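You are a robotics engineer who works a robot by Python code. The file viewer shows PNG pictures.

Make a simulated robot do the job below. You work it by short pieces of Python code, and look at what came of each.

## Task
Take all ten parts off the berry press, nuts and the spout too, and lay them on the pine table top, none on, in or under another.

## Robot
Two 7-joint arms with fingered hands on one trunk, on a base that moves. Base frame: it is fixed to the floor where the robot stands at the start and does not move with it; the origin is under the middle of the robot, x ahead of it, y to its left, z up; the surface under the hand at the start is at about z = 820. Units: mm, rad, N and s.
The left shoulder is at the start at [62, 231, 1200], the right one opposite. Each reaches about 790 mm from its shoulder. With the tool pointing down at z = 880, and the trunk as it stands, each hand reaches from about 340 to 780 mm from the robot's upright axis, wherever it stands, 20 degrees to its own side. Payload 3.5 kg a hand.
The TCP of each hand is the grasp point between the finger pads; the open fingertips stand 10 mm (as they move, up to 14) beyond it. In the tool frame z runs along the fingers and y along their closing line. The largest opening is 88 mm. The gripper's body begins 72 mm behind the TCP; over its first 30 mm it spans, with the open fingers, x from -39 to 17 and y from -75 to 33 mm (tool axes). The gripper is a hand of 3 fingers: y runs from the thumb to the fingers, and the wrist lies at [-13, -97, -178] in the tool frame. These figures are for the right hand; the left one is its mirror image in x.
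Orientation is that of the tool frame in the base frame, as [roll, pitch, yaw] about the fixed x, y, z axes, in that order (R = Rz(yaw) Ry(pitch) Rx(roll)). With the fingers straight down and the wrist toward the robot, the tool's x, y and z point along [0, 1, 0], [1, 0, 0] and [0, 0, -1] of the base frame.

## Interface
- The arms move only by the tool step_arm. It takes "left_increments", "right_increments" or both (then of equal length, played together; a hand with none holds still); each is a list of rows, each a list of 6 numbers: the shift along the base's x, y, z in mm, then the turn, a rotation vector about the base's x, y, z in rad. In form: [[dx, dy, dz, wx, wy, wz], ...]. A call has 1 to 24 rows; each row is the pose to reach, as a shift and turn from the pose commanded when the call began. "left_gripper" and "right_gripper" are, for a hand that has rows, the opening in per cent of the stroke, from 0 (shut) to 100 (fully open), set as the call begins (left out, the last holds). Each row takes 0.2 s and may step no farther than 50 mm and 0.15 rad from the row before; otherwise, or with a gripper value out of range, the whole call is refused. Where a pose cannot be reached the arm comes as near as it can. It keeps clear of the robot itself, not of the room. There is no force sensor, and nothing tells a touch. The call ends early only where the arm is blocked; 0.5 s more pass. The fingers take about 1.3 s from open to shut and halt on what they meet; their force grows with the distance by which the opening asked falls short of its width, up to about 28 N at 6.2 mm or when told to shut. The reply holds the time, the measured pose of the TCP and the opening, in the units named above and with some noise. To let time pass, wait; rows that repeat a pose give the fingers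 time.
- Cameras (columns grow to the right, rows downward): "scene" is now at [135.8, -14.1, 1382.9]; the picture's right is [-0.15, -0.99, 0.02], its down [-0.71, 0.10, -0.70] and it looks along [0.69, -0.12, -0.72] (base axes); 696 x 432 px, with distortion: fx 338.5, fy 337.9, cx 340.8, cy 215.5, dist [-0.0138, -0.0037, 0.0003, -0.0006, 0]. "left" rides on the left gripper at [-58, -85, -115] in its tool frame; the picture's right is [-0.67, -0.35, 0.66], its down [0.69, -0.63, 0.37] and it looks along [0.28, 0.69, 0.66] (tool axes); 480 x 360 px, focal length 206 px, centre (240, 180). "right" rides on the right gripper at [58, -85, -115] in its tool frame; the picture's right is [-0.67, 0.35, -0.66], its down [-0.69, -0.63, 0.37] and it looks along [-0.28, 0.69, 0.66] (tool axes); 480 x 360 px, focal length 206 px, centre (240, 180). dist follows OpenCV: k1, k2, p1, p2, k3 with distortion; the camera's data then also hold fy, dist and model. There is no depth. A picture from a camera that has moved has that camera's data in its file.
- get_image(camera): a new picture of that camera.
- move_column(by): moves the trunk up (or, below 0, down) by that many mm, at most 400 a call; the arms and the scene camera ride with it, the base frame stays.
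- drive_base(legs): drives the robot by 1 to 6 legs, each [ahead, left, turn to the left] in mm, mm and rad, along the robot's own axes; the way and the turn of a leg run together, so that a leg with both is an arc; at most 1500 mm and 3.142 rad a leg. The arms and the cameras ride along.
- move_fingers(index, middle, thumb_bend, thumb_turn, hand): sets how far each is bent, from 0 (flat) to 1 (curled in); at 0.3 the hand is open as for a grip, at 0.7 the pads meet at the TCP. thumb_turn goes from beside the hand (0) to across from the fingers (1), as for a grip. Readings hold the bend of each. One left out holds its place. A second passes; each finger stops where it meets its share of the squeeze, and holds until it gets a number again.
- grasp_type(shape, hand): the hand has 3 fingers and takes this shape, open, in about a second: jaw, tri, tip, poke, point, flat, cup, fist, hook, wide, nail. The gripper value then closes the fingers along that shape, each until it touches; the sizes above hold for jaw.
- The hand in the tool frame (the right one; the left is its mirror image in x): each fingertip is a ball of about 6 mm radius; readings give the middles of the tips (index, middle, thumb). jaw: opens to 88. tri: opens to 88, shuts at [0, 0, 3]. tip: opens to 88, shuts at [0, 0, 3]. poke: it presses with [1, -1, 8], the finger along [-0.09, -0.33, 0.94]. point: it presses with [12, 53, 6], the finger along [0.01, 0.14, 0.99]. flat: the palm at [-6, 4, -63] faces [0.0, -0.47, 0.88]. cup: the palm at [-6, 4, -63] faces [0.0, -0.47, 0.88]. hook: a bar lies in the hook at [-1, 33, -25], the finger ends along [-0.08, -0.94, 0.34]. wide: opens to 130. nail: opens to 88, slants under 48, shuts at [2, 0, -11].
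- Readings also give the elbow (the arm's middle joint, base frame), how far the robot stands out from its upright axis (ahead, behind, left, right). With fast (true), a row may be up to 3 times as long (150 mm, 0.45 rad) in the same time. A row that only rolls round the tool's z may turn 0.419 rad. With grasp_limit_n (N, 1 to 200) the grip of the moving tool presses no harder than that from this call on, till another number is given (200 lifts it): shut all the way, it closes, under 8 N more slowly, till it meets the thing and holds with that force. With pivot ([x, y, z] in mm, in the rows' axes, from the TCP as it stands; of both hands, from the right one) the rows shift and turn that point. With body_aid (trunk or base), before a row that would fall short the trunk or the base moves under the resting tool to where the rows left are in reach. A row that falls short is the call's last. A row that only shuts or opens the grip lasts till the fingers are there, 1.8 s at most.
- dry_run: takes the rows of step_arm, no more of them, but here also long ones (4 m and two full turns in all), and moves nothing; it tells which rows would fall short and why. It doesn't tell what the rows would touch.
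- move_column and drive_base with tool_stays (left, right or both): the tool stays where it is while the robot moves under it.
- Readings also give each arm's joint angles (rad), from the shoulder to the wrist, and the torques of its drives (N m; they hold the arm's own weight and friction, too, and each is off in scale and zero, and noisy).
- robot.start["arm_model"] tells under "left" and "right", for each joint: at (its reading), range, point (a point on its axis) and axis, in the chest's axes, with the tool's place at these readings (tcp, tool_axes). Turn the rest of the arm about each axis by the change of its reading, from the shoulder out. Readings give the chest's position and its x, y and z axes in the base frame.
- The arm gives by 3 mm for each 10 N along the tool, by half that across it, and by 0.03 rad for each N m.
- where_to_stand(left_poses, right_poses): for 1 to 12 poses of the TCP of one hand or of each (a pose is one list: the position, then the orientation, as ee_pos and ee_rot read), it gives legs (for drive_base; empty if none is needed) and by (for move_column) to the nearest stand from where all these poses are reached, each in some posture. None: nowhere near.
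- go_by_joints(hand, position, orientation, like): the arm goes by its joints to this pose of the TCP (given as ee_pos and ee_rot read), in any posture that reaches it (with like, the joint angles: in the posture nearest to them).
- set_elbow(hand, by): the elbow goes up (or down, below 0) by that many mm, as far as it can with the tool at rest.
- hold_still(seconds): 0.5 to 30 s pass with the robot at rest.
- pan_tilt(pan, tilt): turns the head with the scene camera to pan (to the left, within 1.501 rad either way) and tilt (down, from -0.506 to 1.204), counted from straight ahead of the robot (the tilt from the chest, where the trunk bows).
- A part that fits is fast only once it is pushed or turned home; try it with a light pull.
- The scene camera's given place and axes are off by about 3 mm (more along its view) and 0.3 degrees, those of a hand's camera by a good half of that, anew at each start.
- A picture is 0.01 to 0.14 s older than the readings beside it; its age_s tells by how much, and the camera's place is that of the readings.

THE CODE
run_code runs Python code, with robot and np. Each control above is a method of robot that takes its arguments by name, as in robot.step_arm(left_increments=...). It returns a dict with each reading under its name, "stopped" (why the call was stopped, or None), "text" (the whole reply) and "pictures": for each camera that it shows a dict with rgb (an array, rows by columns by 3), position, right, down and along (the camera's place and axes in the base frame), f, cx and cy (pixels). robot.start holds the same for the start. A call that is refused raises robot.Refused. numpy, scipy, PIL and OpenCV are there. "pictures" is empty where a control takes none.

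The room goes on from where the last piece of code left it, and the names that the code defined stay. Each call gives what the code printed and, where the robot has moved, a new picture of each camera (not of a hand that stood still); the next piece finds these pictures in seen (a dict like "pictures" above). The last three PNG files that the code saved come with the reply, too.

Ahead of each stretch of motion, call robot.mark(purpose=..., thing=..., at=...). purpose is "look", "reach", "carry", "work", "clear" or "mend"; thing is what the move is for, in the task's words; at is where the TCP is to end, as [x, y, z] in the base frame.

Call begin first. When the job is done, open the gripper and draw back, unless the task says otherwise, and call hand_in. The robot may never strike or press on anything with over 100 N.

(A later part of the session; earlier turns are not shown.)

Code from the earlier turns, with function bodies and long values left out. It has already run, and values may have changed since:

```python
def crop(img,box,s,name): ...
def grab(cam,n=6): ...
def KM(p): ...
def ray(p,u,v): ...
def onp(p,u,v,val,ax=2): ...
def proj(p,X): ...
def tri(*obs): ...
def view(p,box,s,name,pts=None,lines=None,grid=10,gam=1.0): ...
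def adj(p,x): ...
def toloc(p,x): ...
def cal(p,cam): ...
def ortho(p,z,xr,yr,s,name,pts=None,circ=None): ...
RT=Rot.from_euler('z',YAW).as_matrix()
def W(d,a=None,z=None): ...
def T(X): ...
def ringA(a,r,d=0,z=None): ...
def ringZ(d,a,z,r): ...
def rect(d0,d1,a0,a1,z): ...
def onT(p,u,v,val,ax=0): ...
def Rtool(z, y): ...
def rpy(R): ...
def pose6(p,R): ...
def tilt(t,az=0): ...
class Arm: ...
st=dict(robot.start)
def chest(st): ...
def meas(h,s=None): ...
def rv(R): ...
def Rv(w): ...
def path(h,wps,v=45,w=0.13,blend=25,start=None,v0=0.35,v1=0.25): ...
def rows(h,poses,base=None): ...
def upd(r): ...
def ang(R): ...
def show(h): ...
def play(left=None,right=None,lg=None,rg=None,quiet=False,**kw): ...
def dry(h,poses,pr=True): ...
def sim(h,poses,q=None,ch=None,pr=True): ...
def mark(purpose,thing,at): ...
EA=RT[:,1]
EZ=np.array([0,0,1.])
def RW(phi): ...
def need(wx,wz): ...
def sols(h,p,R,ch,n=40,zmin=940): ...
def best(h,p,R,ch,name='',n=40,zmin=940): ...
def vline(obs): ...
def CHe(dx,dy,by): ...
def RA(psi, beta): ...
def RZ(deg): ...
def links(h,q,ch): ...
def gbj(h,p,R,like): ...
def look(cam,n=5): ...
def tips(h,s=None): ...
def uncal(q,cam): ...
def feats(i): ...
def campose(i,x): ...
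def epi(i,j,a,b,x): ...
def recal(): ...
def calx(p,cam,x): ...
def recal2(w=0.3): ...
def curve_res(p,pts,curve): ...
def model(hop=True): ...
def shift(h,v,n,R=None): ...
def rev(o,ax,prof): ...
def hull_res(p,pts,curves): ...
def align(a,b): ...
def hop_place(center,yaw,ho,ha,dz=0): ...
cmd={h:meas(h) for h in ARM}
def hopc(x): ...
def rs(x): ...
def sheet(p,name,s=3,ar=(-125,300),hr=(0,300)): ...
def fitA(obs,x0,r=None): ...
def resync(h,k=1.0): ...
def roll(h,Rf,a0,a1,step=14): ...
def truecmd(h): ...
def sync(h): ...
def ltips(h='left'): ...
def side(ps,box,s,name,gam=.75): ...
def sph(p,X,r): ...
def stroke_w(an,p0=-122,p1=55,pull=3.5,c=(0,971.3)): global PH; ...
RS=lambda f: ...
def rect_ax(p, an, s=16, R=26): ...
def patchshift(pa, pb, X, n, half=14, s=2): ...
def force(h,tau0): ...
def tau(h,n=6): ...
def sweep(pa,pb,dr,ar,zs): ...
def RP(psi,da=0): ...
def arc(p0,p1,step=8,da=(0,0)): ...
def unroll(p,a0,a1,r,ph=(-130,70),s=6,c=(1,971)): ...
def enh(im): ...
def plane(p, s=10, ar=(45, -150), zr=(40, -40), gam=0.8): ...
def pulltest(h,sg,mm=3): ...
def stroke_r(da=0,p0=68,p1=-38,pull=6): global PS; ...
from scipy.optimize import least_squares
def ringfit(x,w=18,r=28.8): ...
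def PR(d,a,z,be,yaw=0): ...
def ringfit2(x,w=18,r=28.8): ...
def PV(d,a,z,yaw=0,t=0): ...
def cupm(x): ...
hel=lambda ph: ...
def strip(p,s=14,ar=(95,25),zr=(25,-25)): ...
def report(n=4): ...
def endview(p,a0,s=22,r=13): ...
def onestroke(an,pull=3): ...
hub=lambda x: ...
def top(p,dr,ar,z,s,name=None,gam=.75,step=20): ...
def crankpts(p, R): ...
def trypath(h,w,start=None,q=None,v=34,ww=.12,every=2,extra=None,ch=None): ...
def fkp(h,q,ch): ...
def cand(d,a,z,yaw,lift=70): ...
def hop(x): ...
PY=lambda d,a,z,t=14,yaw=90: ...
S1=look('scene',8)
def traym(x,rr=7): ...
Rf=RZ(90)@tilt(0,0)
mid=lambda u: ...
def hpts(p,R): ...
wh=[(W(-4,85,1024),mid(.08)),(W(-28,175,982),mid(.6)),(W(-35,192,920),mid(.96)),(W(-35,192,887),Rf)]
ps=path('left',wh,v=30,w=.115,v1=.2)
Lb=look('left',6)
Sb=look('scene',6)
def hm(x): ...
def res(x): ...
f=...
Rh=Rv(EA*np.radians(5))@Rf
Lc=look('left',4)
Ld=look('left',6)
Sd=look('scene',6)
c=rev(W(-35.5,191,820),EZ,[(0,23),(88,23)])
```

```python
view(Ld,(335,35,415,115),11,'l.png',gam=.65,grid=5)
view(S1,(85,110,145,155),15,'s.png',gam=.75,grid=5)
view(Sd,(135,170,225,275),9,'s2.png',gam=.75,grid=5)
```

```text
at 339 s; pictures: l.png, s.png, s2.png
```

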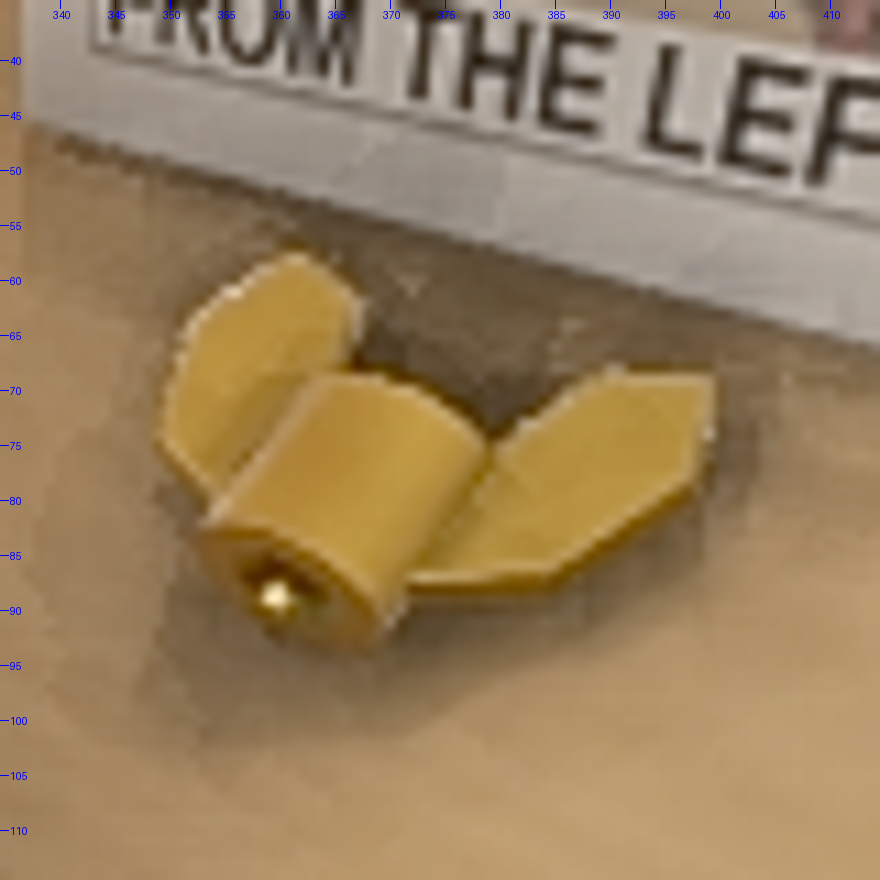

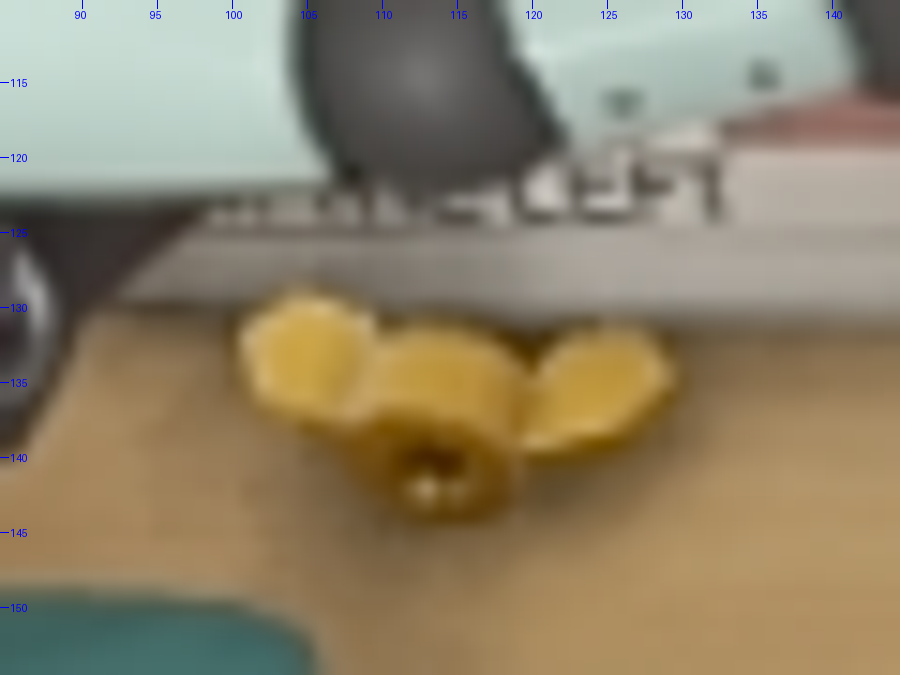

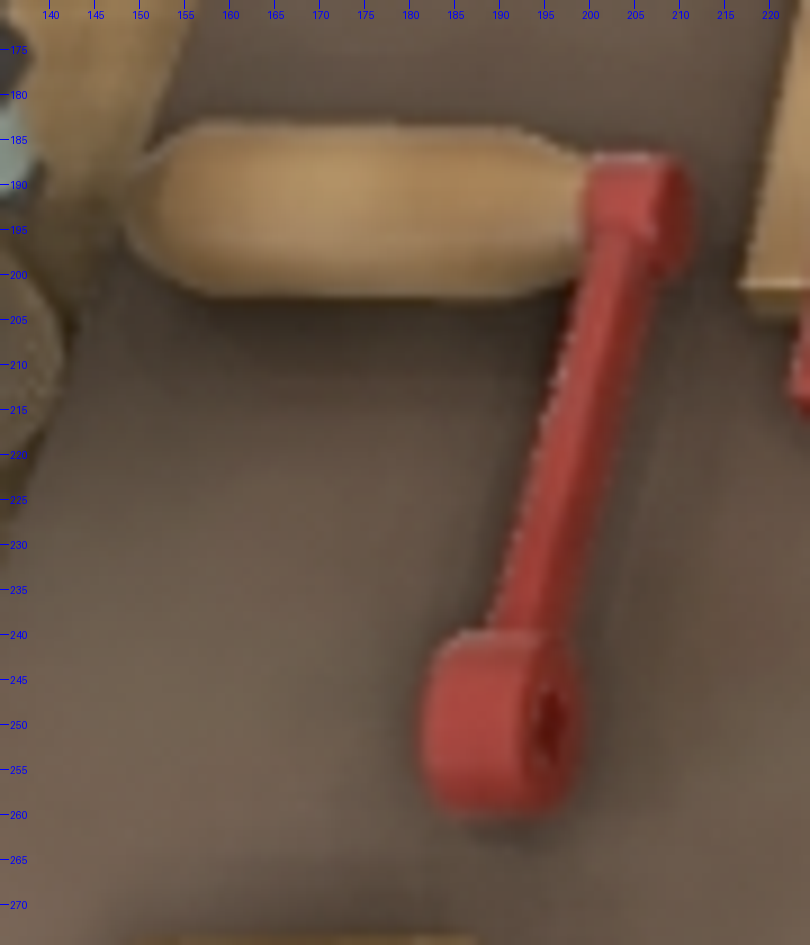

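```python
for nm,a,b in [('hole',(360.3,87.6),(113.6,140.7)),('Rtip',(399,69),(128.6,133)),('Ltip',(361.5,57.5),(104,129)),('Rfront',(384.5,86.5),(126,138.3)),('Lfront',(349,74),(102,136.6))]:
    X,e=tri((Ld,*a),(S1,*b));print(nm,T(X),e)
print('sheet edge',onT(Ld,340,46.5,820,2),onT(Ld,414,66,820,2),onT(S1,125,130.5,820,2))
print('shirt far',onT(S1,95,149.3,840,2),onT(Ld,300,118,840,2),onT(Ld,240,79,840,2))
for nm,u,v,z in [('hub back',195.5,249.8,846.5),('boss back',209,193.5,847),('arm top1',202.5,200,853),('arm top2',191.8,237,853),('handle end',151,192.5,847),('handle root',200,193,847)]:
    print(nm,onT(Sd,u,v,z,2))
```

```text
hole [ 90.5 241.7 827.8] [0.6 0.6]
Rtip [115.5 230.8 820.9] [1.4 1.4]
Ltip [110.  259.6 833.2] [0. 0.]
Rfront [ 99.  227.1 824.7] [0.6 0.6]
Lfront [ 95.5 259.  831.3] [0.4 0.4]
sheet edge [120.7 306.3 820. ] [121.  225.1 820. ] [121.4 237.3 820. ]
shirt far [ 59.6 251.4 840. ] [ 42.6 260.9 840. ] [ 34.6 409.9 840. ]
hub back [-107.6   71.4  846.5]
boss back [-22.6  70.8 847. ]
arm top1 [-37.8  74.7 853. ]
arm top2 [-93.5  76.6 853. ]
handle end [-21.1 147.4 847. ]
handle root [-21.8  82.8 847. ]
at 339 s; pictures: none, as the robot has not moved
```

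```python
sync('left')
wn=[(W(-33,192.5,945),Rh),PV(70,235,915,25,5),PV(97,243,862,10,6),PV(97,243,831,10,6)]
wn2=[PV(94,240,858,10,6),PV(83,194,856,22,6),PV(83,194,831,22,6)]
wc=[PV(83,194,880,22,6),PV(40,125,925,8,0),PV(-22,99,900,0),PV(-22,99,849,0)]
wc2=[PV(-26,99,905,0),PV(-125,105,925,-35),PV(-178,190,900,-85),PV(-178,194,834,-90)]
ps,o=trypath('left',wn+wn2+wc+wc2,v=36,every=3)
for w in (wn,wn+wn2+wc+wc2):
    pp=path('left',w,v=36,w=.12);pp=[pp[int(round(i))] for i in np.linspace(0,len(pp)-1,min(24,len(pp)))]
    print(robot.dry_run(left_increments=rows('left',pp))['text'][:300])
```

```text
[-33. 192. 896.] [2.19, 1.03, -1.84, 1.8, -2.32, 2.27, -1.43] 0.0 0.0 [-206.  305. 1162.] wr [ -30.   95. 1074.] cam [  35.  107. 1005.] 
[-14. 201. 939.] [2.34, 1.06, -1.93, 1.8, -2.27, 2.13, -1.59] 0.0 0.0 [-226.  305. 1196.] wr [ -36.  105. 1117.] cam [  32.  103. 1050.] 
[ 18. 214. 930.] [2.29, 1.15, -1.91, 1.85, -2.36, 1.86, -1.74] 0.0 0.0 [-237.  328. 1184.] wr [ -43.  131. 1105.] cam [  23.  106. 1040.] 
[ 51. 227. 921.] [2.22, 1.24, -1.89, 1.86, -2.39, 1.52, -1.89] 0.0 0.0 [-251.  353. 1168.] wr [ -42.  171. 1092.] cam [  13.  124. 1030.] 
[ 84. 239. 887.] [2.08, 1.29, -1.86, 1.78, -2.34, 1.1, -2.07] 0.0 0.0 [-256.  371. 1140.] wr [ -28.  218. 1054.] cam [ 10. 156. 993.] 
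[ 85. 203. 855.] [2.04, 1.18, -1.88, 1.8, -2.47, 1.17, -1.88] 0.0 0.0 [-229.  350. 1131.] wr [ -27.  177. 1022.] cam [ 14. 116. 960.] 
[ 56. 150. 908.] [2.2, 1.18, -1.86, 1.89, -2.28, 1.24, -2.02] 0.0 0.0 [-236.  339. 1166.] wr [ -48.  139. 1082.] cam [ -18.   73. 1020.] 
[-20. 100. 889.] [2.2, 1.22, -1.83, 2.18, -2.35, 1.22, -1.97] 0.0 0.0 [-246.  349. 1166.] wr [-117.  112. 1067.] cam [-105.   41. 1004.] 
[-50. 100. 910.] [2.24, 1.34, -1.81, 2.29, -2.26, 1.16, -2.12] 0.0 0.0 [-274.  369. 1172.] wr [-144.  128. 1088.] cam [-143.   56. 1025.] 
[-108.  104.  922.] [2.26, 1.55, -1.79, 2.44, -2.03, 0.97, -2.51] 0.0 0.0 [-328.  404. 1164.] wr [-187.  162. 1099.] cam [-210.   94. 1037.] 
[-140.  129.  918.] [2.78, 1.66, -2.44, 2.45, -1.62, 0.66, -2.99] 4.6 0.12 [-382.  410. 1187.] wr [-201.  207. 1094.] cam [-241.  145. 1035.] 
[-162.  164.  908.] [0.43, 1.71, 0.03, 2.29, -1.56, 0.93, -2.99] 44.3 0.86 [-426.  452. 1064.] wr [-195.  283. 1077.] cam [-216.  196. 1043.] 
[-178.  192.  869.] [0.15, 1.52, 0.11, 2.11, -1.55, 0.93, -2.99] 82.3 1.49 [-453.  456. 1004.] wr [-185.  353. 1001.] cam [-187.  259.  988.] 
[-178.  194.  834.] [0.1, 1.52, 0.08, 2.13, -1.56, 0.93, -2.99] 63.6 1.56 [-460.  456. 1002.] wr [-193.  353.  977.] cam [-196.  258.  964.] 
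every row is in reach
left fingertips at the last pose, as now bent (base frame): [[729.0, 172.0, 832.0], [728.0, 188.0, 832.0], [655.0, 174.0, 825.0]]
left hand would fall short: row 19, 20, 21, 22, 23, 24 (row 19: joint 7 at its end (1 is at the shoulder); short by 12.0 mm and 0.105 rad; another posture of the arm reaches the last pose; with body_aid the robot looks for a place from which the rows are in reach)
left fingertips at the last pose, a
at 339 s; pictures: scene
```

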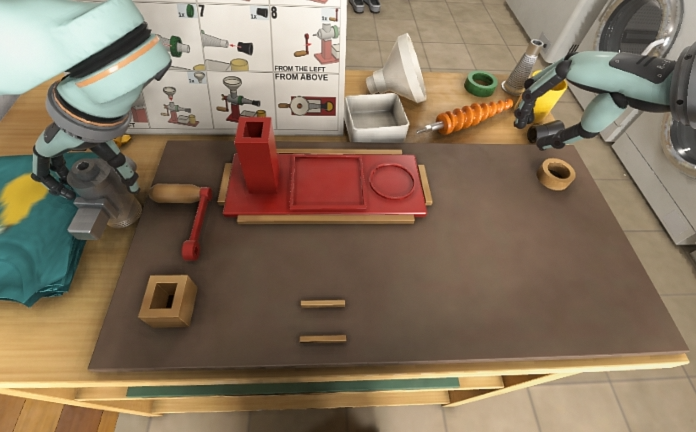

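```python
ch=chest(st)
def PC(d,a,z,yaw,lean=15): return (W(d,a,z),RZ(yaw-90)@Rv(EA*np.radians(-lean))@Rf)
print((PC(0,0,0,90)[1].T@RT).round(2))
wn2=[PV(94,240,858,10,6),PV(76,194,856,45,6),PV(76,194,831,45,6)]
wc=[PV(76,194,880,45,6),PV(35,130,960,70,0),PC(-55,75,920,90),PC(-55,75,849,90),PC(-58,75,905,90)]
ps,o=trypath('left',wn+wn2+wc,v=36,every=4)
q1=o[-1][0]
for B,up in((110,0),(150,0),(110,100),(0,200)):
    c2=(ch[0]+[-B,0,up],ch[1]);s1=(ps[-1][0]+[-B,0,0],ps[-1][1]);print('---',B,up,T(s1[0]))
    q2=sim('left',[s1]*3,q=q1,ch=c2,pr=False)[-1][0]
    trypath('left',[PC(-200,205,900,10),PC(-205,224,865,0),PC(-205,224,834,0)],start=s1,q=q2,ch=c2,every=6)
print({k:v for k,v in st.items() if 'base' in k or 'stands' in k or 'column' in k or 'trunk' in k})
```

```text
[[-1.   0.  -0.3]
 [ 0.   1.   0. ]
 [ 0.3  0.  -1. ]]
[-33. 192. 896.] [2.19, 1.03, -1.84, 1.8, -2.32, 2.27, -1.43] 0.0 0.0 [-206.  305. 1162.] wr [ -30.   95. 1074.] cam [  35.  107. 1005.] 
[ -3. 205. 936.] [2.33, 1.09, -1.92, 1.82, -2.31, 2.05, -1.64] 0.0 0.0 [-229.  312. 1192.] wr [ -39.  112. 1113.] cam [  29.  102. 1047.] 
[ 39. 222. 924.] [2.25, 1.21, -1.9, 1.86, -2.39, 1.65, -1.83] 0.0 0.0 [-246.  344. 1174.] wr [ -44.  156. 1097.] cam [  16.  116. 1034.] 
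[ 84. 239. 888.] [2.08, 1.29, -1.86, 1.78, -2.35, 1.11, -2.06] 0.0 0.0 [-256.  371. 1141.] wr [ -29.  217. 1056.] cam [ 10. 155. 995.] 
[ 86. 219. 857.] [2.06, 1.17, -1.9, 1.78, -2.48, 1.23, -1.83] 0.0 0.0 [-228.  348. 1134.] wr [ -23.  180. 1024.] cam [ 24. 124. 963.] 
[ 73. 189. 883.] [2.22, 1.0, -1.98, 1.73, -2.39, 1.57, -1.64] 0.0 0.0 [-204.  299. 1165.] wr [ -14.  115. 1051.] cam [ 50.  80. 990.] 
[ 22. 122. 954.] [2.37, 0.87, -1.88, 1.68, -2.21, 2.05, -1.51] 0.0 0.0 [-200.  250. 1204.] wr [ -25.   34. 1131.] cam [  48.   25. 1071.] 
[-55.  75. 883.] [2.28, 0.76, -1.83, 2.0, -2.25, 2.1, -0.72] 0.0 0.0 [-177.  228. 1179.] wr [-113.  -22. 1051.] cam [ -29.  -10. 1009.] 
[-58.  75. 905.] [2.35, 0.78, -1.84, 2.01, -2.19, 2.1, -0.74] 0.0 0.0 [-187.  227. 1198.] wr [-116.  -22. 1073.] cam [ -32.  -10. 1031.] 
--- 110 0 [-167.3   62.7  905. ]
[-169.   69.  905.] [2.35, 0.81, -1.85, 2.06, -2.22, 2.07, -0.77] 0.0 0.0 [-301.  225. 1199.] wr [-233.  -24. 1073.] cam [-148.  -17. 1031.] 
[-185.  139.  902.] [2.32, 1.34, -1.93, 2.44, -2.52, 1.66, -1.2] 0.0 0.0 [-389.  354. 1183.] wr [-293.  107. 1071.] cam [-223.   59. 1028.] 
[-202.  211.  889.] [2.06, 1.88, -1.84, 2.39, -2.16, 0.89, -2.14] 0.0 0.0 [-527.  426. 1127.] wr [-305.  257. 1058.] cam [-283.  174. 1015.] 
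[-205.  224.  834.] [1.86, 1.86, -1.86, 2.32, -2.18, 0.63, -2.2] 0.0 0.0 [-521.  428. 1118.] wr [-302.  282. 1002.] cam [-290.  198.  960.] 
--- 150 0 [-207.1   58.3  905. ]
[-207.   65.  905.] [2.35, 0.81, -1.85, 2.05, -2.22, 2.07, -0.77] 0.0 0.0 [-340.  221. 1199.] wr [-271.  -28. 1073.] cam [-186.  -22. 1031.] 
[-203.  137.  902.] [2.31, 1.32, -1.93, 2.36, -2.5, 1.61, -1.23] 0.0 0.0 [-422.  347. 1181.] wr [-312.  105. 1071.] cam [-242.   57. 1028.] 
[-202.  211.  889.] [2.07, 1.77, -1.85, 2.24, -2.1, 0.84, -2.17] 0.0 0.0 [-532.  416. 1132.] wr [-305.  257. 1058.] cam [-283.  174. 1015.] 
[-205.  224.  834.] [1.88, 1.75, -1.85, 2.18, -2.08, 0.61, -2.26] 0.0 0.0 [-527.  419. 1117.] wr [-302.  282. 1002.] cam [-290.  198.  960.] 
--- 110 100 [-167.3   62.7  905. ]
[-169.   69.  905.] [2.18, 0.68, -1.97, 2.03, -2.3, 1.89, -0.52] 0.0 0.0 [-269.  203. 1245.] wr [-233.  -24. 1073.] cam [-148.  -17. 1031.] 
[-185.  139.  902.] [2.23, 1.11, -2.22, 2.4, -2.77, 1.49, -0.81] 0.0 0.0 [-335.  317. 1263.] wr [-293.  107. 1071.] cam [-223.   59. 1028.] 
[-202.  211.  889.] [1.48, 1.74, -1.58, 2.35, -2.61, 0.75, -1.78] 0.0 0.0 [-491.  430. 1192.] wr [-305.  257. 1058.] cam [-283.  174. 1015.] 
[-205.  224.  834.] [1.23, 1.68, -1.49, 2.22, -2.66, 0.54, -1.83] 0.0 0.0 [-486.  434. 1163.] wr [-302.  282. 1002.] cam [-290.  198.  960.] 
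--- 0 200 [-58.  75. 905.]
[-64.  81. 905.] [1.99, 0.53, -2.08, 1.91, -2.4, 1.76, -0.34] 0.0 0.0 [-139.  192. 1275.] wr [-128.  -12. 1073.] cam [ -43.   -6. 1031.] 
[-134.  145.  902.] [2.21, 0.55, -2.56, 2.4, -2.85, 1.41, -0.06] 10.7 0.12 [-151.  189. 1335.] wr [-238.   94. 1078.] cam [-166.   53. 1031.] 
[-201.  211.  889.] [-0.21, 1.0, -0.07, 2.45, -2.85, 1.1, -2.6] 9.3 0.05 [-562.  396. 1071.] wr [-308.  261. 1056.] cam [-288.  177. 1017.] 
[-205.  224.  834.] [-0.15, 1.13, -0.27, 2.26, -2.82, 0.77, -2.51] 0.0 0.0 [-539.  416. 1094.] wr [-302.  282. 1002.] cam [-290.  198.  960.] 
{'trunk travel left (down, up)': [-119.0, 336.0], 'stands out': [604.0, 253.0, 443.0, 589.0]}
at 339 s; pictures: none, as the robot has not moved
```

```python
ps=path('left',[(W(-33,192.5,948),Rh),PV(60,230,925,28,5),PV(88,241,895,12,6)],v=38,w=.13,blend=20)
print([T(p).round().tolist() for p,R in ps])
play(left=ps[:4],quiet=True)
mark('mend','wing nut',W(97,243,831))
play(left=ps[4:])
upd(robot.grasp_type(shape='tip',hand='left'));sync('left');ltips()
play(left=[cmd['left']]*2+path('left',[PV(96,242.7,852,10,6)],v=10),lg=26);ltips()
Le=look('left',6);Se=look('scene',6)
NP=W(np.array([[90.5,241.7,827.8],[115.5,230.8,821.9],[110,259.6,833.2]]))
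view(Le,(200,170,340,300),7,'l.png',gam=.6,pts=np.r_[np.array(tips('left')),NP])
view(Se,(50,90,170,190),8,'s.png',gam=.7,pts=np.r_[np.array(tips('left')),NP])
```

```text
[[-33.0, 192.0, 897.0], [-33.0, 192.0, 929.0], [-25.0, 196.0, 946.0], [-14.0, 200.0, 943.0], [-3.0, 205.0, 940.0], [8.0, 209.0, 938.0], [19.0, 214.0, 935.0], [30.0, 218.0, 932.0], [41.0, 222.0, 930.0], [52.0, 227.0, 927.0], [64.0, 232.0, 921.0], [75.0, 236.0, 909.0], [83.0, 239.0, 900.0], [88.0, 241.0, 895.0]]
left T [ 87.7 241.3 894.9] err [-0.3  0.3 -0.1] rot err [ 0.2 -0.3  0.1] grip 59.0 q [1.92, 1.35, -1.62, 1.79, -2.37, 1.14, -2.25] elbow [-268.4  389.6 1115.9] t 343.1
[[-1.0, 48.1, 2.3], [7.9, -3.7, -34.8], [0.5, -50.4, 1.0]] [array([134.8, 250.5, 898. ]), array([ 78.7, 247.3, 929.2]), array([ 38.7, 231.2, 888.4])]
left T [ 95.2 242.1 851.7] err [-0.8 -0.6 -0.3] rot err [ 0.3  0.  -0.2] grip 22.3 q [1.82, 1.3, -1.62, 1.74, -2.41, 1.03, -2.21] elbow [-256.8  385.2 1098.3] t 347.5
[[-0.1, 17.1, 4.0], [7.1, -3.0, -40.0], [-0.1, -18.5, 1.6]] [array([112.4, 245. , 849.5]), array([ 86.9, 247.7, 891.2]), array([ 77.3, 238.9, 848.2])]
at 347 s; pictures: scene, left, l.png, s.png
```

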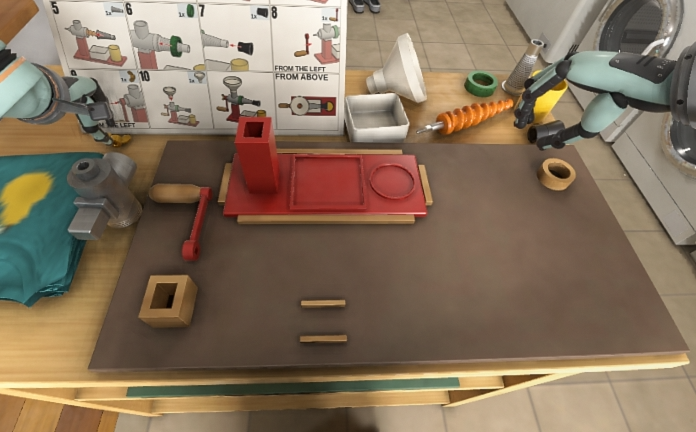

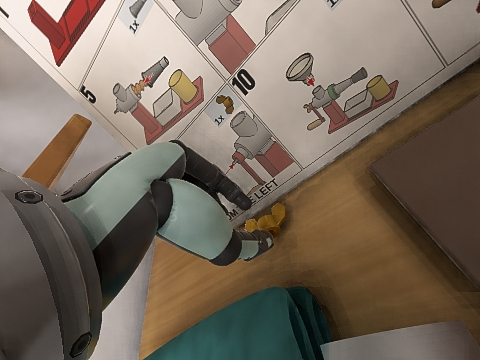

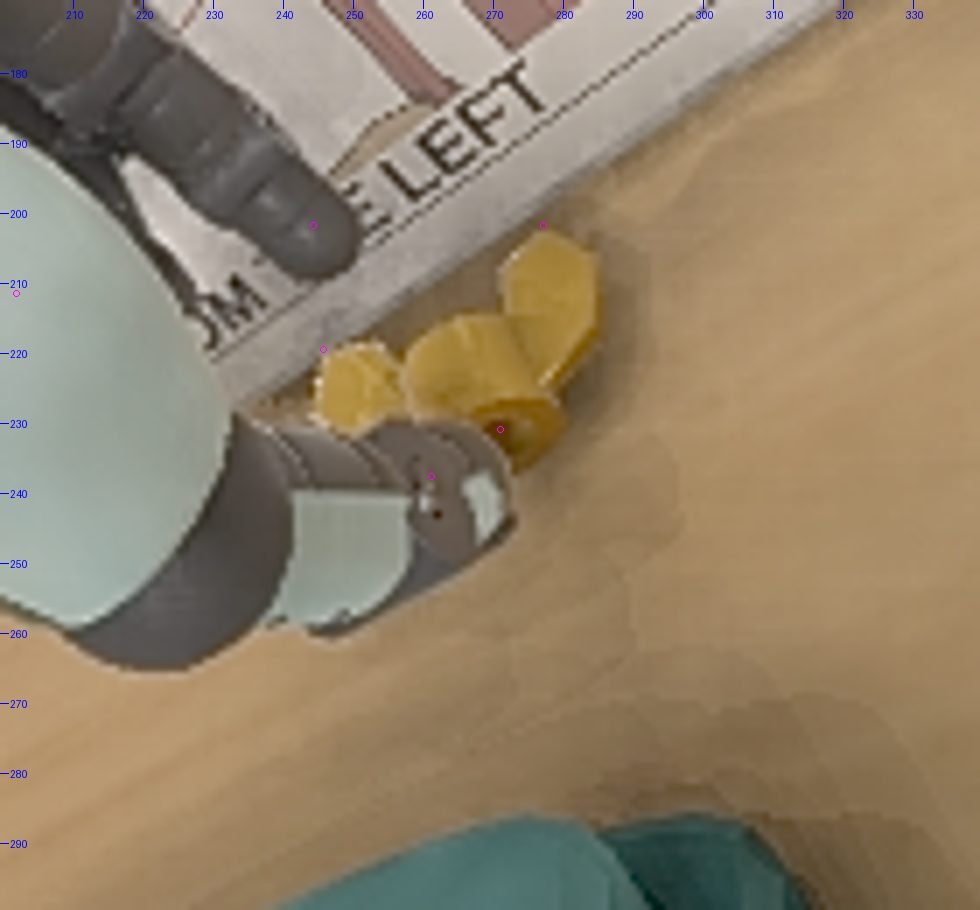

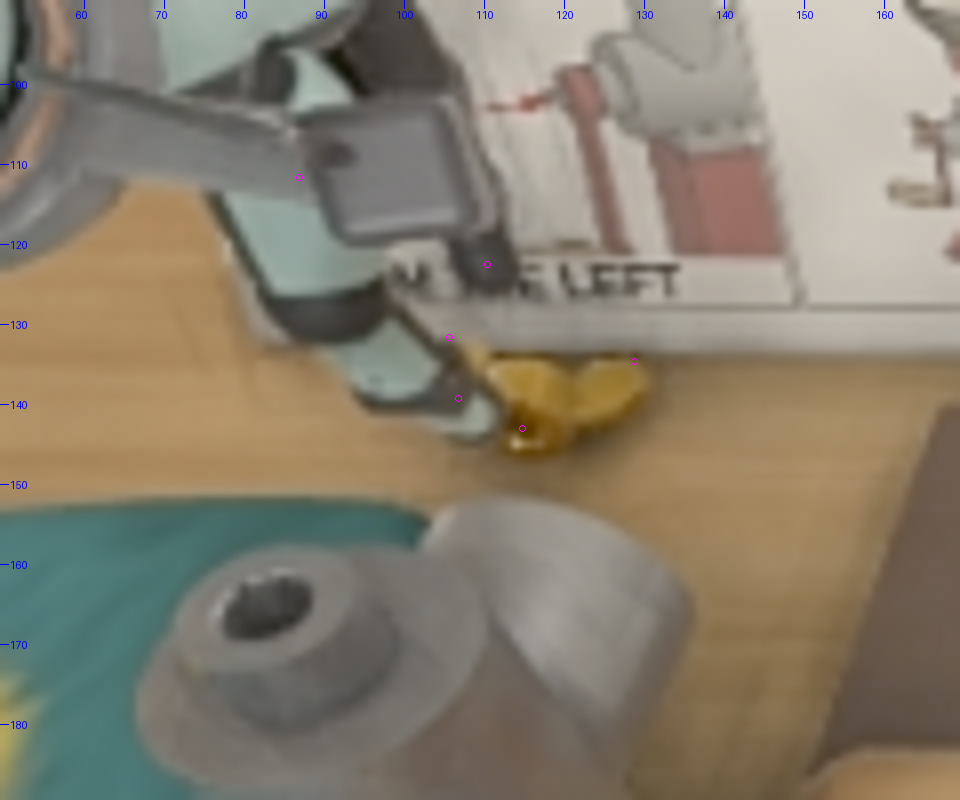

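```python
play(left=path('left',[PV(97,242.3,831,10,6)],v=9));ltips()
Lf=look('left',4)
play(left=[cmd['left']],lg=0,grasp_limit_n=6);ltips()
Lg=look('left',6);Sg=look('scene',4);ltips()
side([Lf,Lg],(210,180,300,270),8,'l.png',gam=.6)
view(Sg,(70,100,150,165),11,'s.png',gam=.7)
```

```text
left T [ 97.3 242.7 833.2] err [0.3 0.4 2.2] rot err [ 0.3  0.  -0.2] grip 22.3 q [1.78, 1.28, -1.63, 1.73, -2.45, 1.0, -2.17] elbow [-253.9  386.4 1087.4] t 348.8
[[-0.1, 17.1, 4.0], [7.1, -3.0, -40.0], [-0.1, -18.5, 1.6]] [array([114.5, 245.6, 831. ]), array([ 89. , 248.2, 872.7]), array([ 79.3, 239.5, 829.7])]
left T [ 97.4 242.6 832.8] err [0.4 0.3 1.8] rot err [ 0.3  0.  -0.2] grip 5.0 q [1.78, 1.28, -1.63, 1.73, -2.45, 1.0, -2.17] elbow [-253.9  386.4 1087.4] t 350.3
[[-1.3, 6.4, 2.8], [7.0, -3.1, -44.6], [0.7, -11.8, 2.1]] [array([104.2, 242.4, 830.7]), array([ 88.6, 247.9, 876.9]), array([ 85.9, 241.3, 829.5])]
[[-1.3, 6.4, 2.8], [7.0, -3.1, -44.6], [0.7, -11.8, 2.1]] [array([104.2, 242.4, 830.7]), array([ 88.6, 247.9, 876.9]), array([ 85.9, 241.3, 829.5])]
at 350 s; pictures: scene, left, l.png, s.png
```

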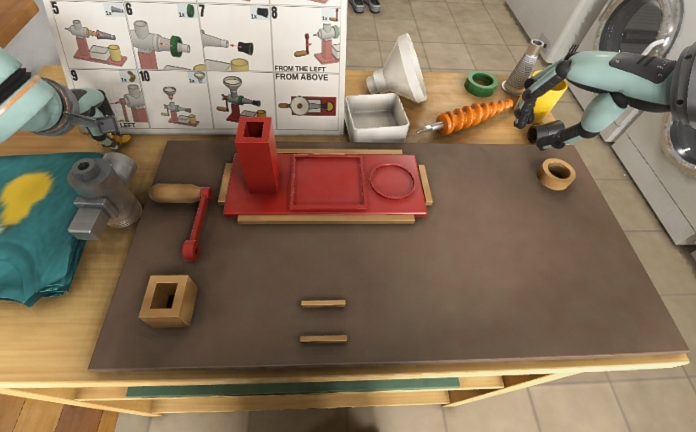

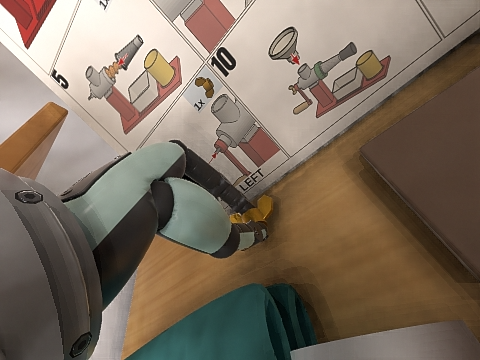

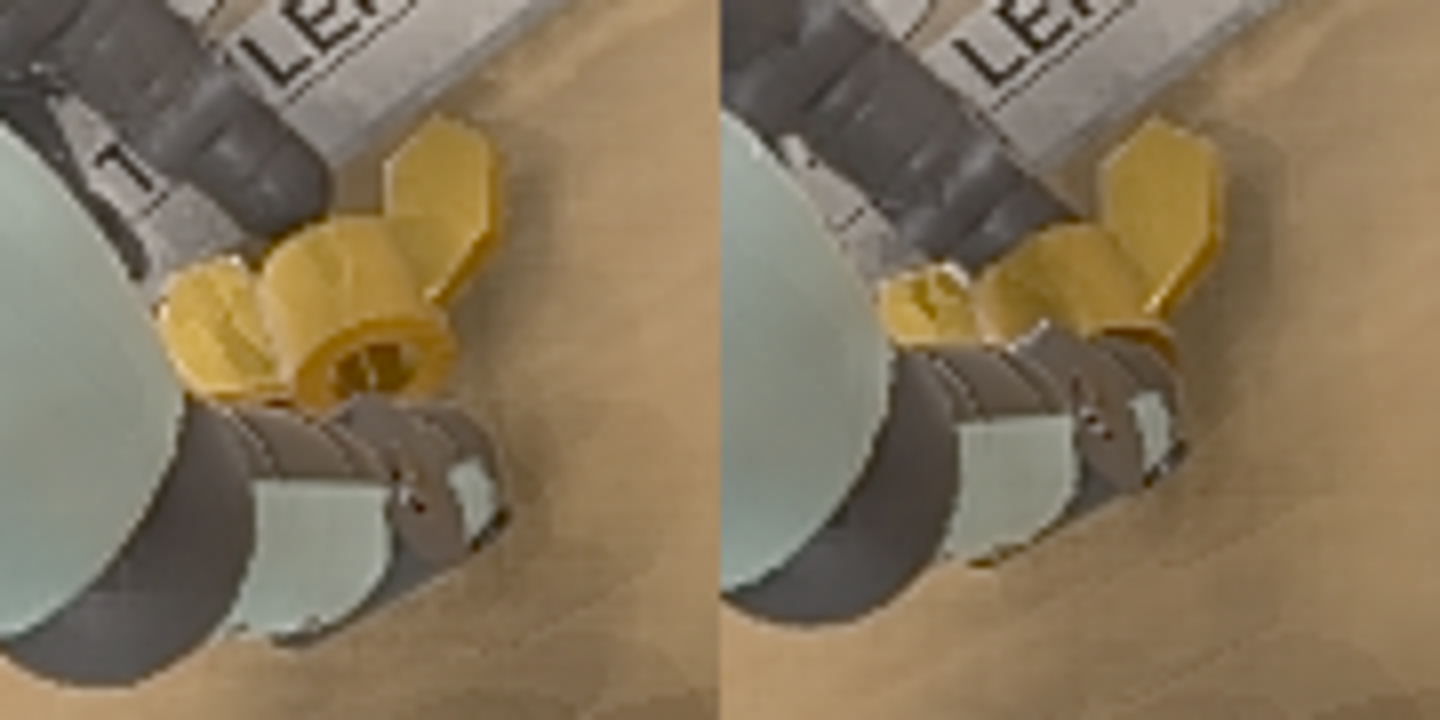

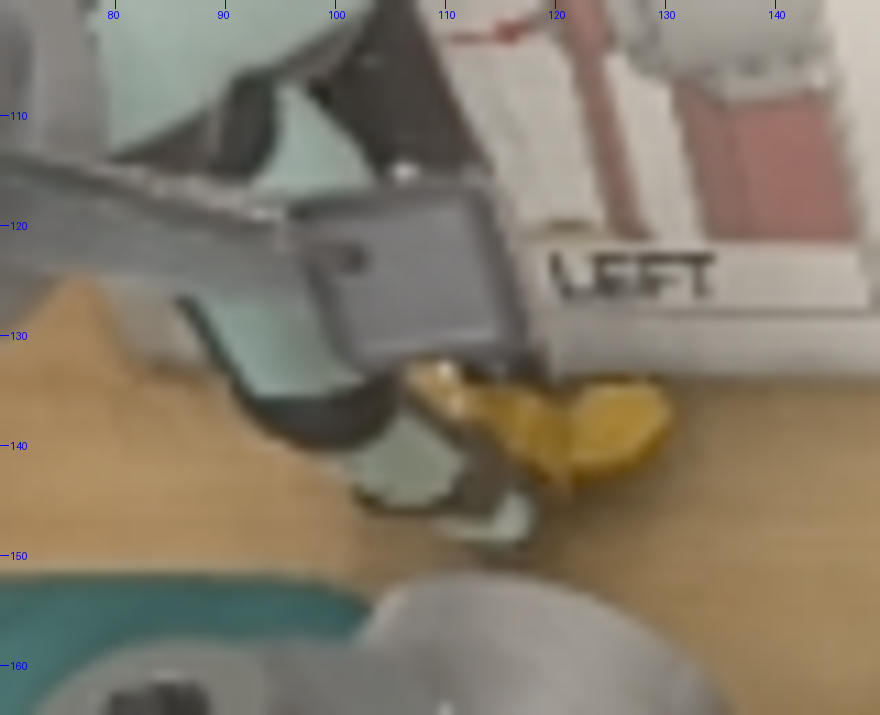

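```python
mark('carry','wing nut',W(74,194,831))
ps=path('left',[PV(95,241,843,10,6),PV(76,197,843,42,6),PV(74,194,831.3,45,6)],v=14,w=.1,blend=8,v1=.2)
play(left=ps);ltips()
Lf=look('left',5);Sf=look('scene',5)
side([Lg,Lf],(210,180,300,270),8,'l.png',gam=.6)
view(Sf,(70,90,190,190),8,'s.png',gam=.7)
```

```text
left T [ 72.5 193.7 832.6] err [-1.5 -0.3  1.3] rot err [ 0.2 -0.1  0.1] grip 4.4 q [1.92, 1.03, -1.72, 1.76, -2.68, 1.71, -1.71] elbow [-198.   325.3 1098.9] t 352.5
[[-1.3, 6.4, 2.8], [6.7, -2.5, -48.8], [0.7, -11.8, 2.1]] [array([ 78.1, 197.5, 830.5]), array([ 62.3, 192.8, 880.9]), array([ 63.9, 186. , 829.2])]
at 353 s; pictures: scene, left, l.png, s.png
```

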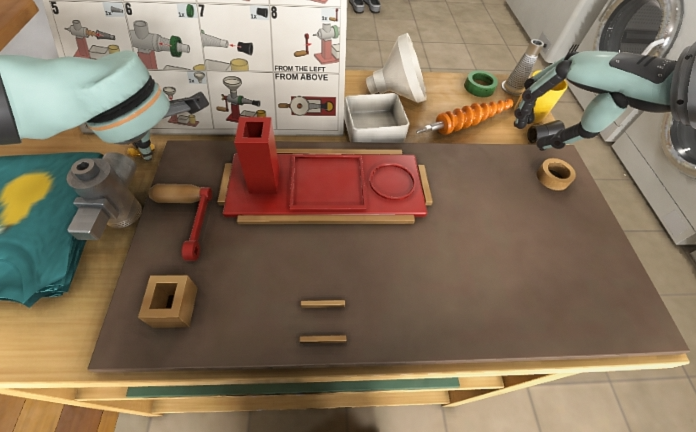

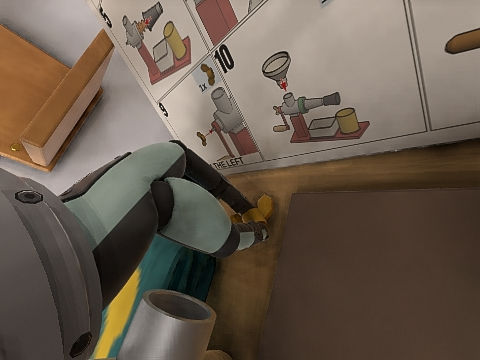

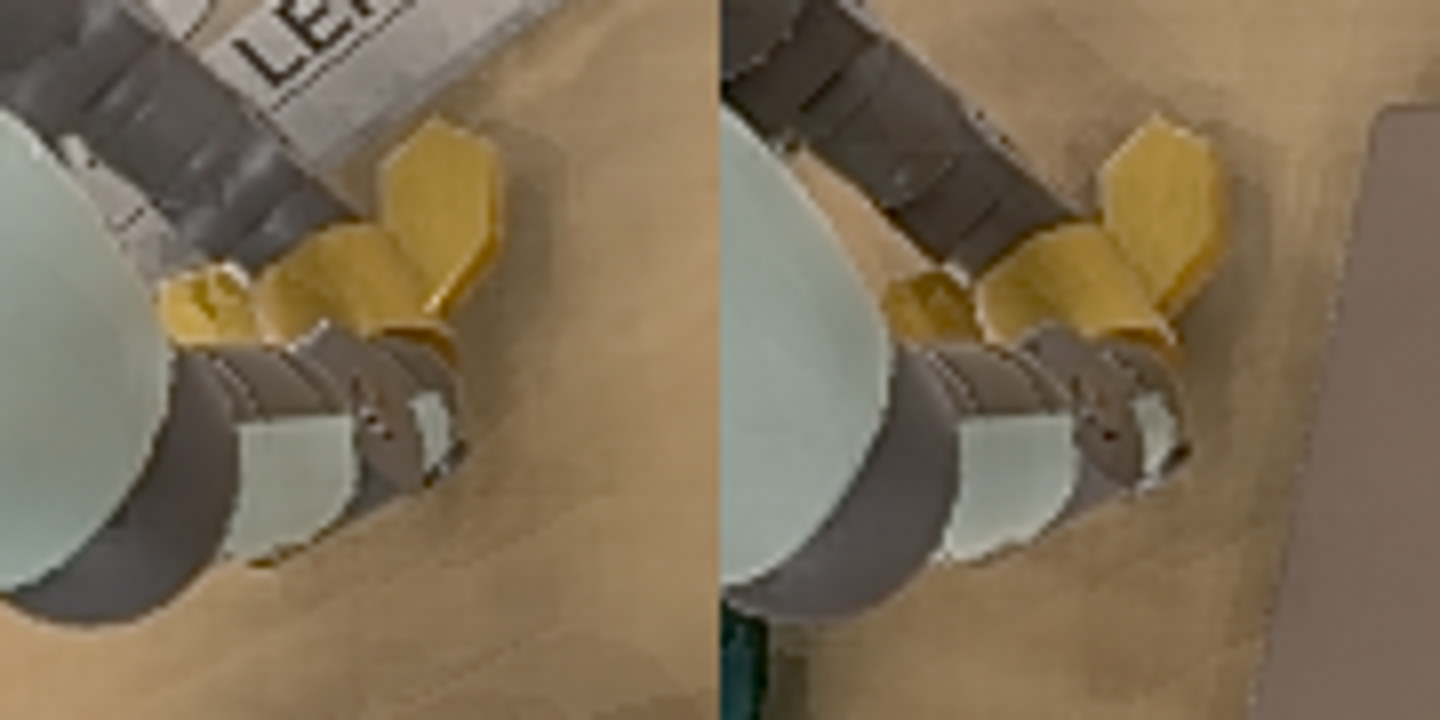

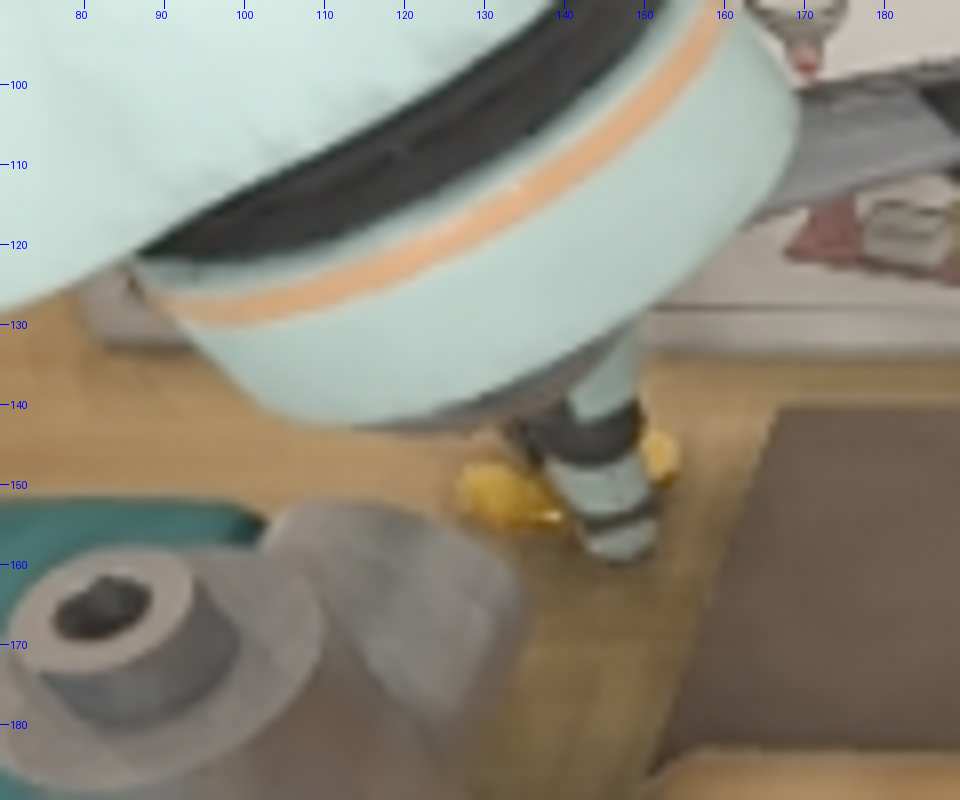

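```python
mark('clear','wing nut',W(74,192,880))
play(left=[cmd['left']],lg=27,quiet=True)
ps=path('left',[PV(74,193,880,45,6),PV(30,125,945,70,3),PC(-52,77,925,90),PC(-57,75,895,90)],v=40,w=.13,blend=22)
print([T(p).round().tolist() for p,R in ps]);dry('left',ps)
play(left=ps[:3],quiet=True)
mark('mend','crank',W(-54,74.5,850))
play(left=ps[3:])
upd(robot.grasp_type(shape='jaw',hand='left'));sync('left')
play(left=[cmd['left']]*2+path('left',[PC(-54,75,872,90)],v=7),lg=24);ltips()
Le=look('left',6);Se=look('scene',6)
CK=[W(np.array([[-97,a,z],[-30,a,z]])) for a in(71.5,77.5) for z in (840.5,853.5)]+[ringA(71.5,11.5,-107.6,846.5),ringA(83.4,11.5,-107.6,846.5),ringA(71,8,-22.6,847),ringA(140,12,-21.5,847)]
view(Le,(170,150,360,340),5.5,'l.png',gam=.6,lines=CK,pts=np.array(tips('left')))
view(Se,(50,110,260,290),5,'s.png',gam=.7,lines=CK,pts=np.array(tips('left')))
```

```text
[[74.0, 194.0, 850.0], [72.0, 190.0, 879.0], [60.0, 172.0, 901.0], [48.0, 153.0, 918.0], [36.0, 135.0, 936.0], [19.0, 118.0, 942.0], [-4.0, 105.0, 937.0], [-26.0, 92.0, 931.0], [-45.0, 81.0, 926.0], [-55.0, 76.0, 908.0], [-57.0, 75.0, 895.0]]
11 every row is in reach
left T [-55.2  74.1 893.9] err [ 1.8 -0.9 -1.1] rot err [ 0.2 -0.   0.2] grip 25.9 q [2.19, 0.8, -1.67, 2.01, -2.44, 2.36, -0.88] elbow [-170.9  244.3 1158.4] t 357.6
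left T [-53.5  74.4 872.4] err [ 0.5 -0.6  0.4] rot err [0.2 0.  0.2] grip 22.6 q [2.15, 0.77, -1.7, 2.01, -2.44, 2.29, -0.82] elbow [-166.6  240.1 1146.6] t 361.9
[[-4.6, 16.9, 3.1], [9.0, 16.2, 3.0], [0.5, -17.0, 2.0]] [array([-48.3,  91.3, 870.7]), array([-61.5,  90.6, 867.2]), array([-53.4,  57.4, 870.3])]
at 362 s; pictures: scene, left, l.png, s.png
```

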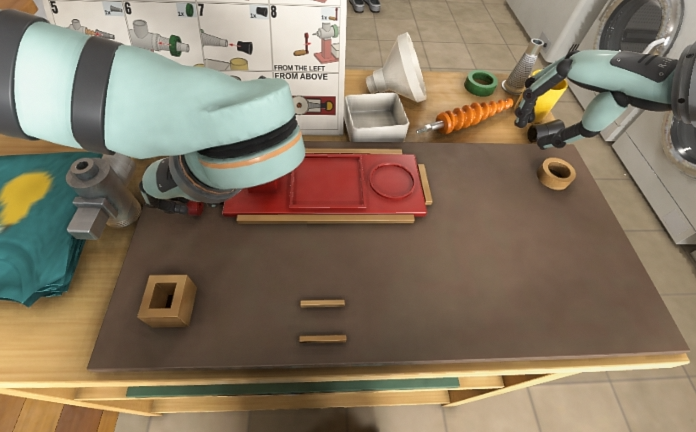

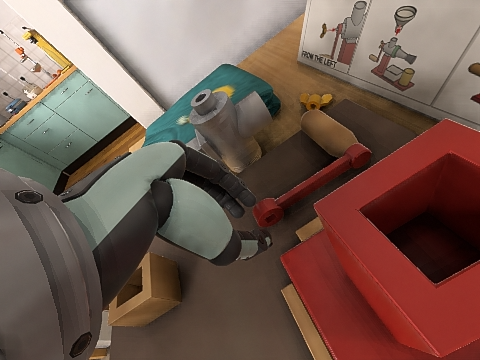

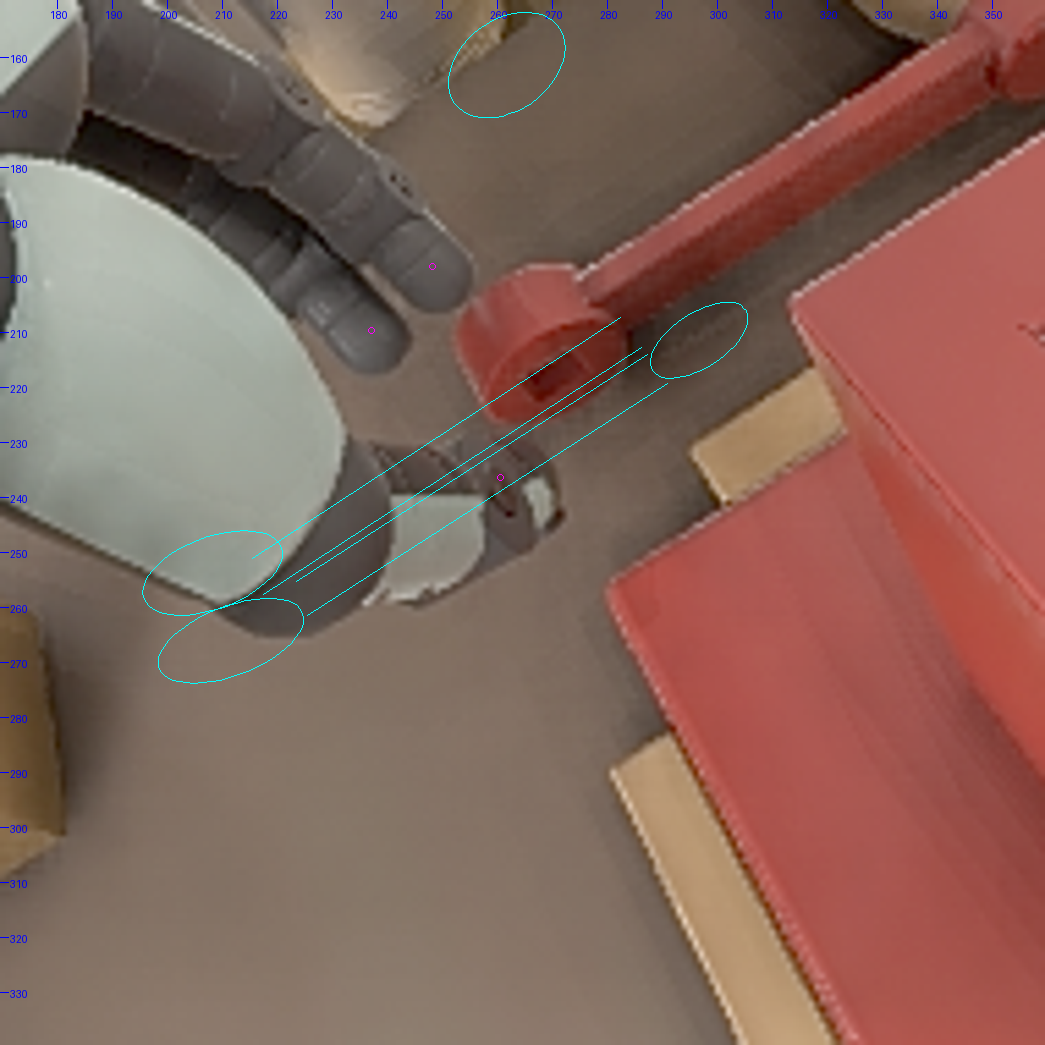

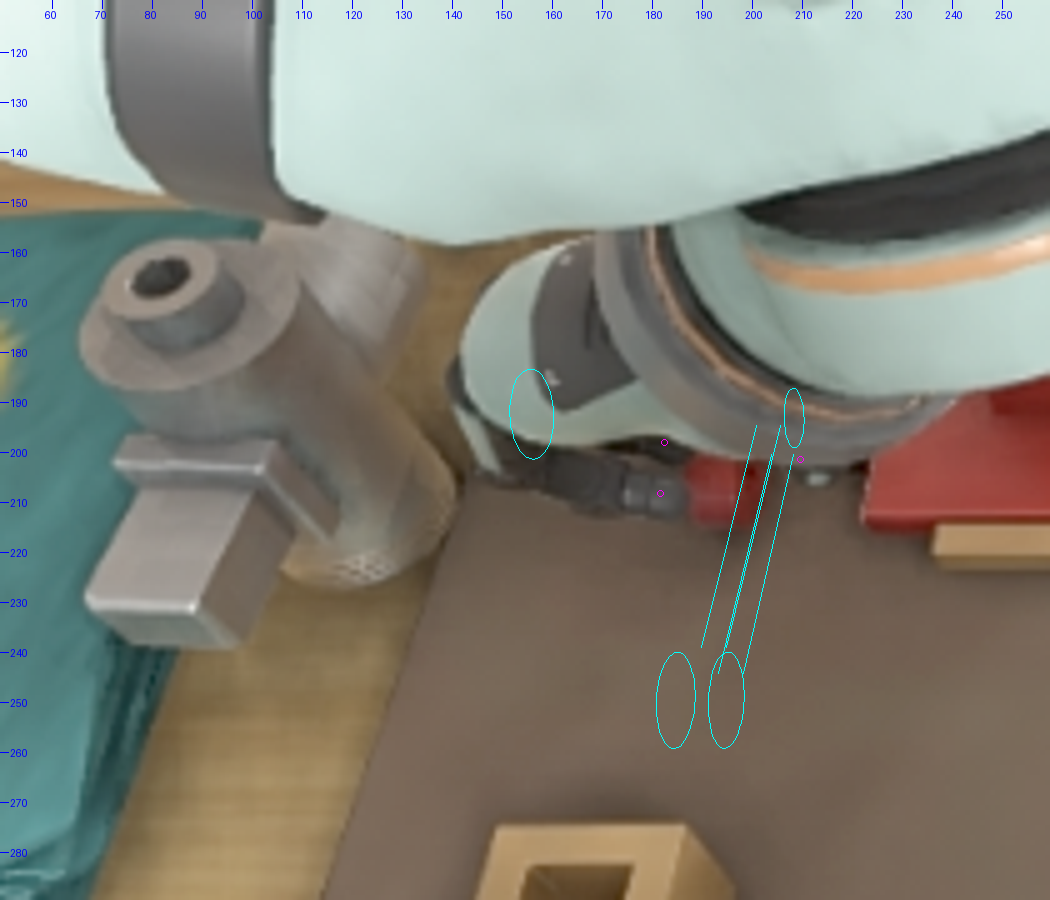

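```python
view(Le,(240,70,400,270),6,'l.png',gam=.6)
for nm,u,v,z in [('hub back',269,217.5,846.5),('arm top1',276,202.5,853.5),('arm top2',348,156,853.5),('boss back',362,160,847),('handle end',311,119,847)]:
    print(nm,onT(Le,u,v,z,2))
print('hub scene',onT(Se,200,206,846.5,2))
for z in(843,846): print('bar',z,onT(Le,295.3,232,z,2),onT(Le,317,216.5,z,2),onT(Le,301,240.5,z,2))
print('plate',onT(Le,280,256.5,848,2),onT(Le,322,229.5,848,2),'post',onT(Le,313.5,204,935,2),onT(Le,448,119,935,2))
Re=look('right',6);view(Re,(20,0,200,140),6,'r.png',gam=.7)
view(Se,(320,10,600,200),4,'s.png',gam=.75)
```

```text
hub back [-44.3  80.6 846.5]
arm top1 [-32.2  84.6 853.5]
arm top2 [ 35.5  83.7 853.5]
boss back [ 42.6  77.7 847. ]
handle end [ 45.  150.2 847. ]
hub scene [-43.4  78.  846.5]
bar 843 [-32.6  59.1 843. ] [-12.1  60.3 843. ] [-32.6  51.1 843. ]
bar 846 [-32.5  57.7 846. ] [-12.4  58.9 846. ] [-32.5  49.9 846. ]
plate [-51.7  47.3 848. ] [-15.6  47.8 848. ] post [-19.5  22.  935. ] [ 28.2  21.5 935. ]
at 362 s; pictures: l.png, r.png, s.png
```

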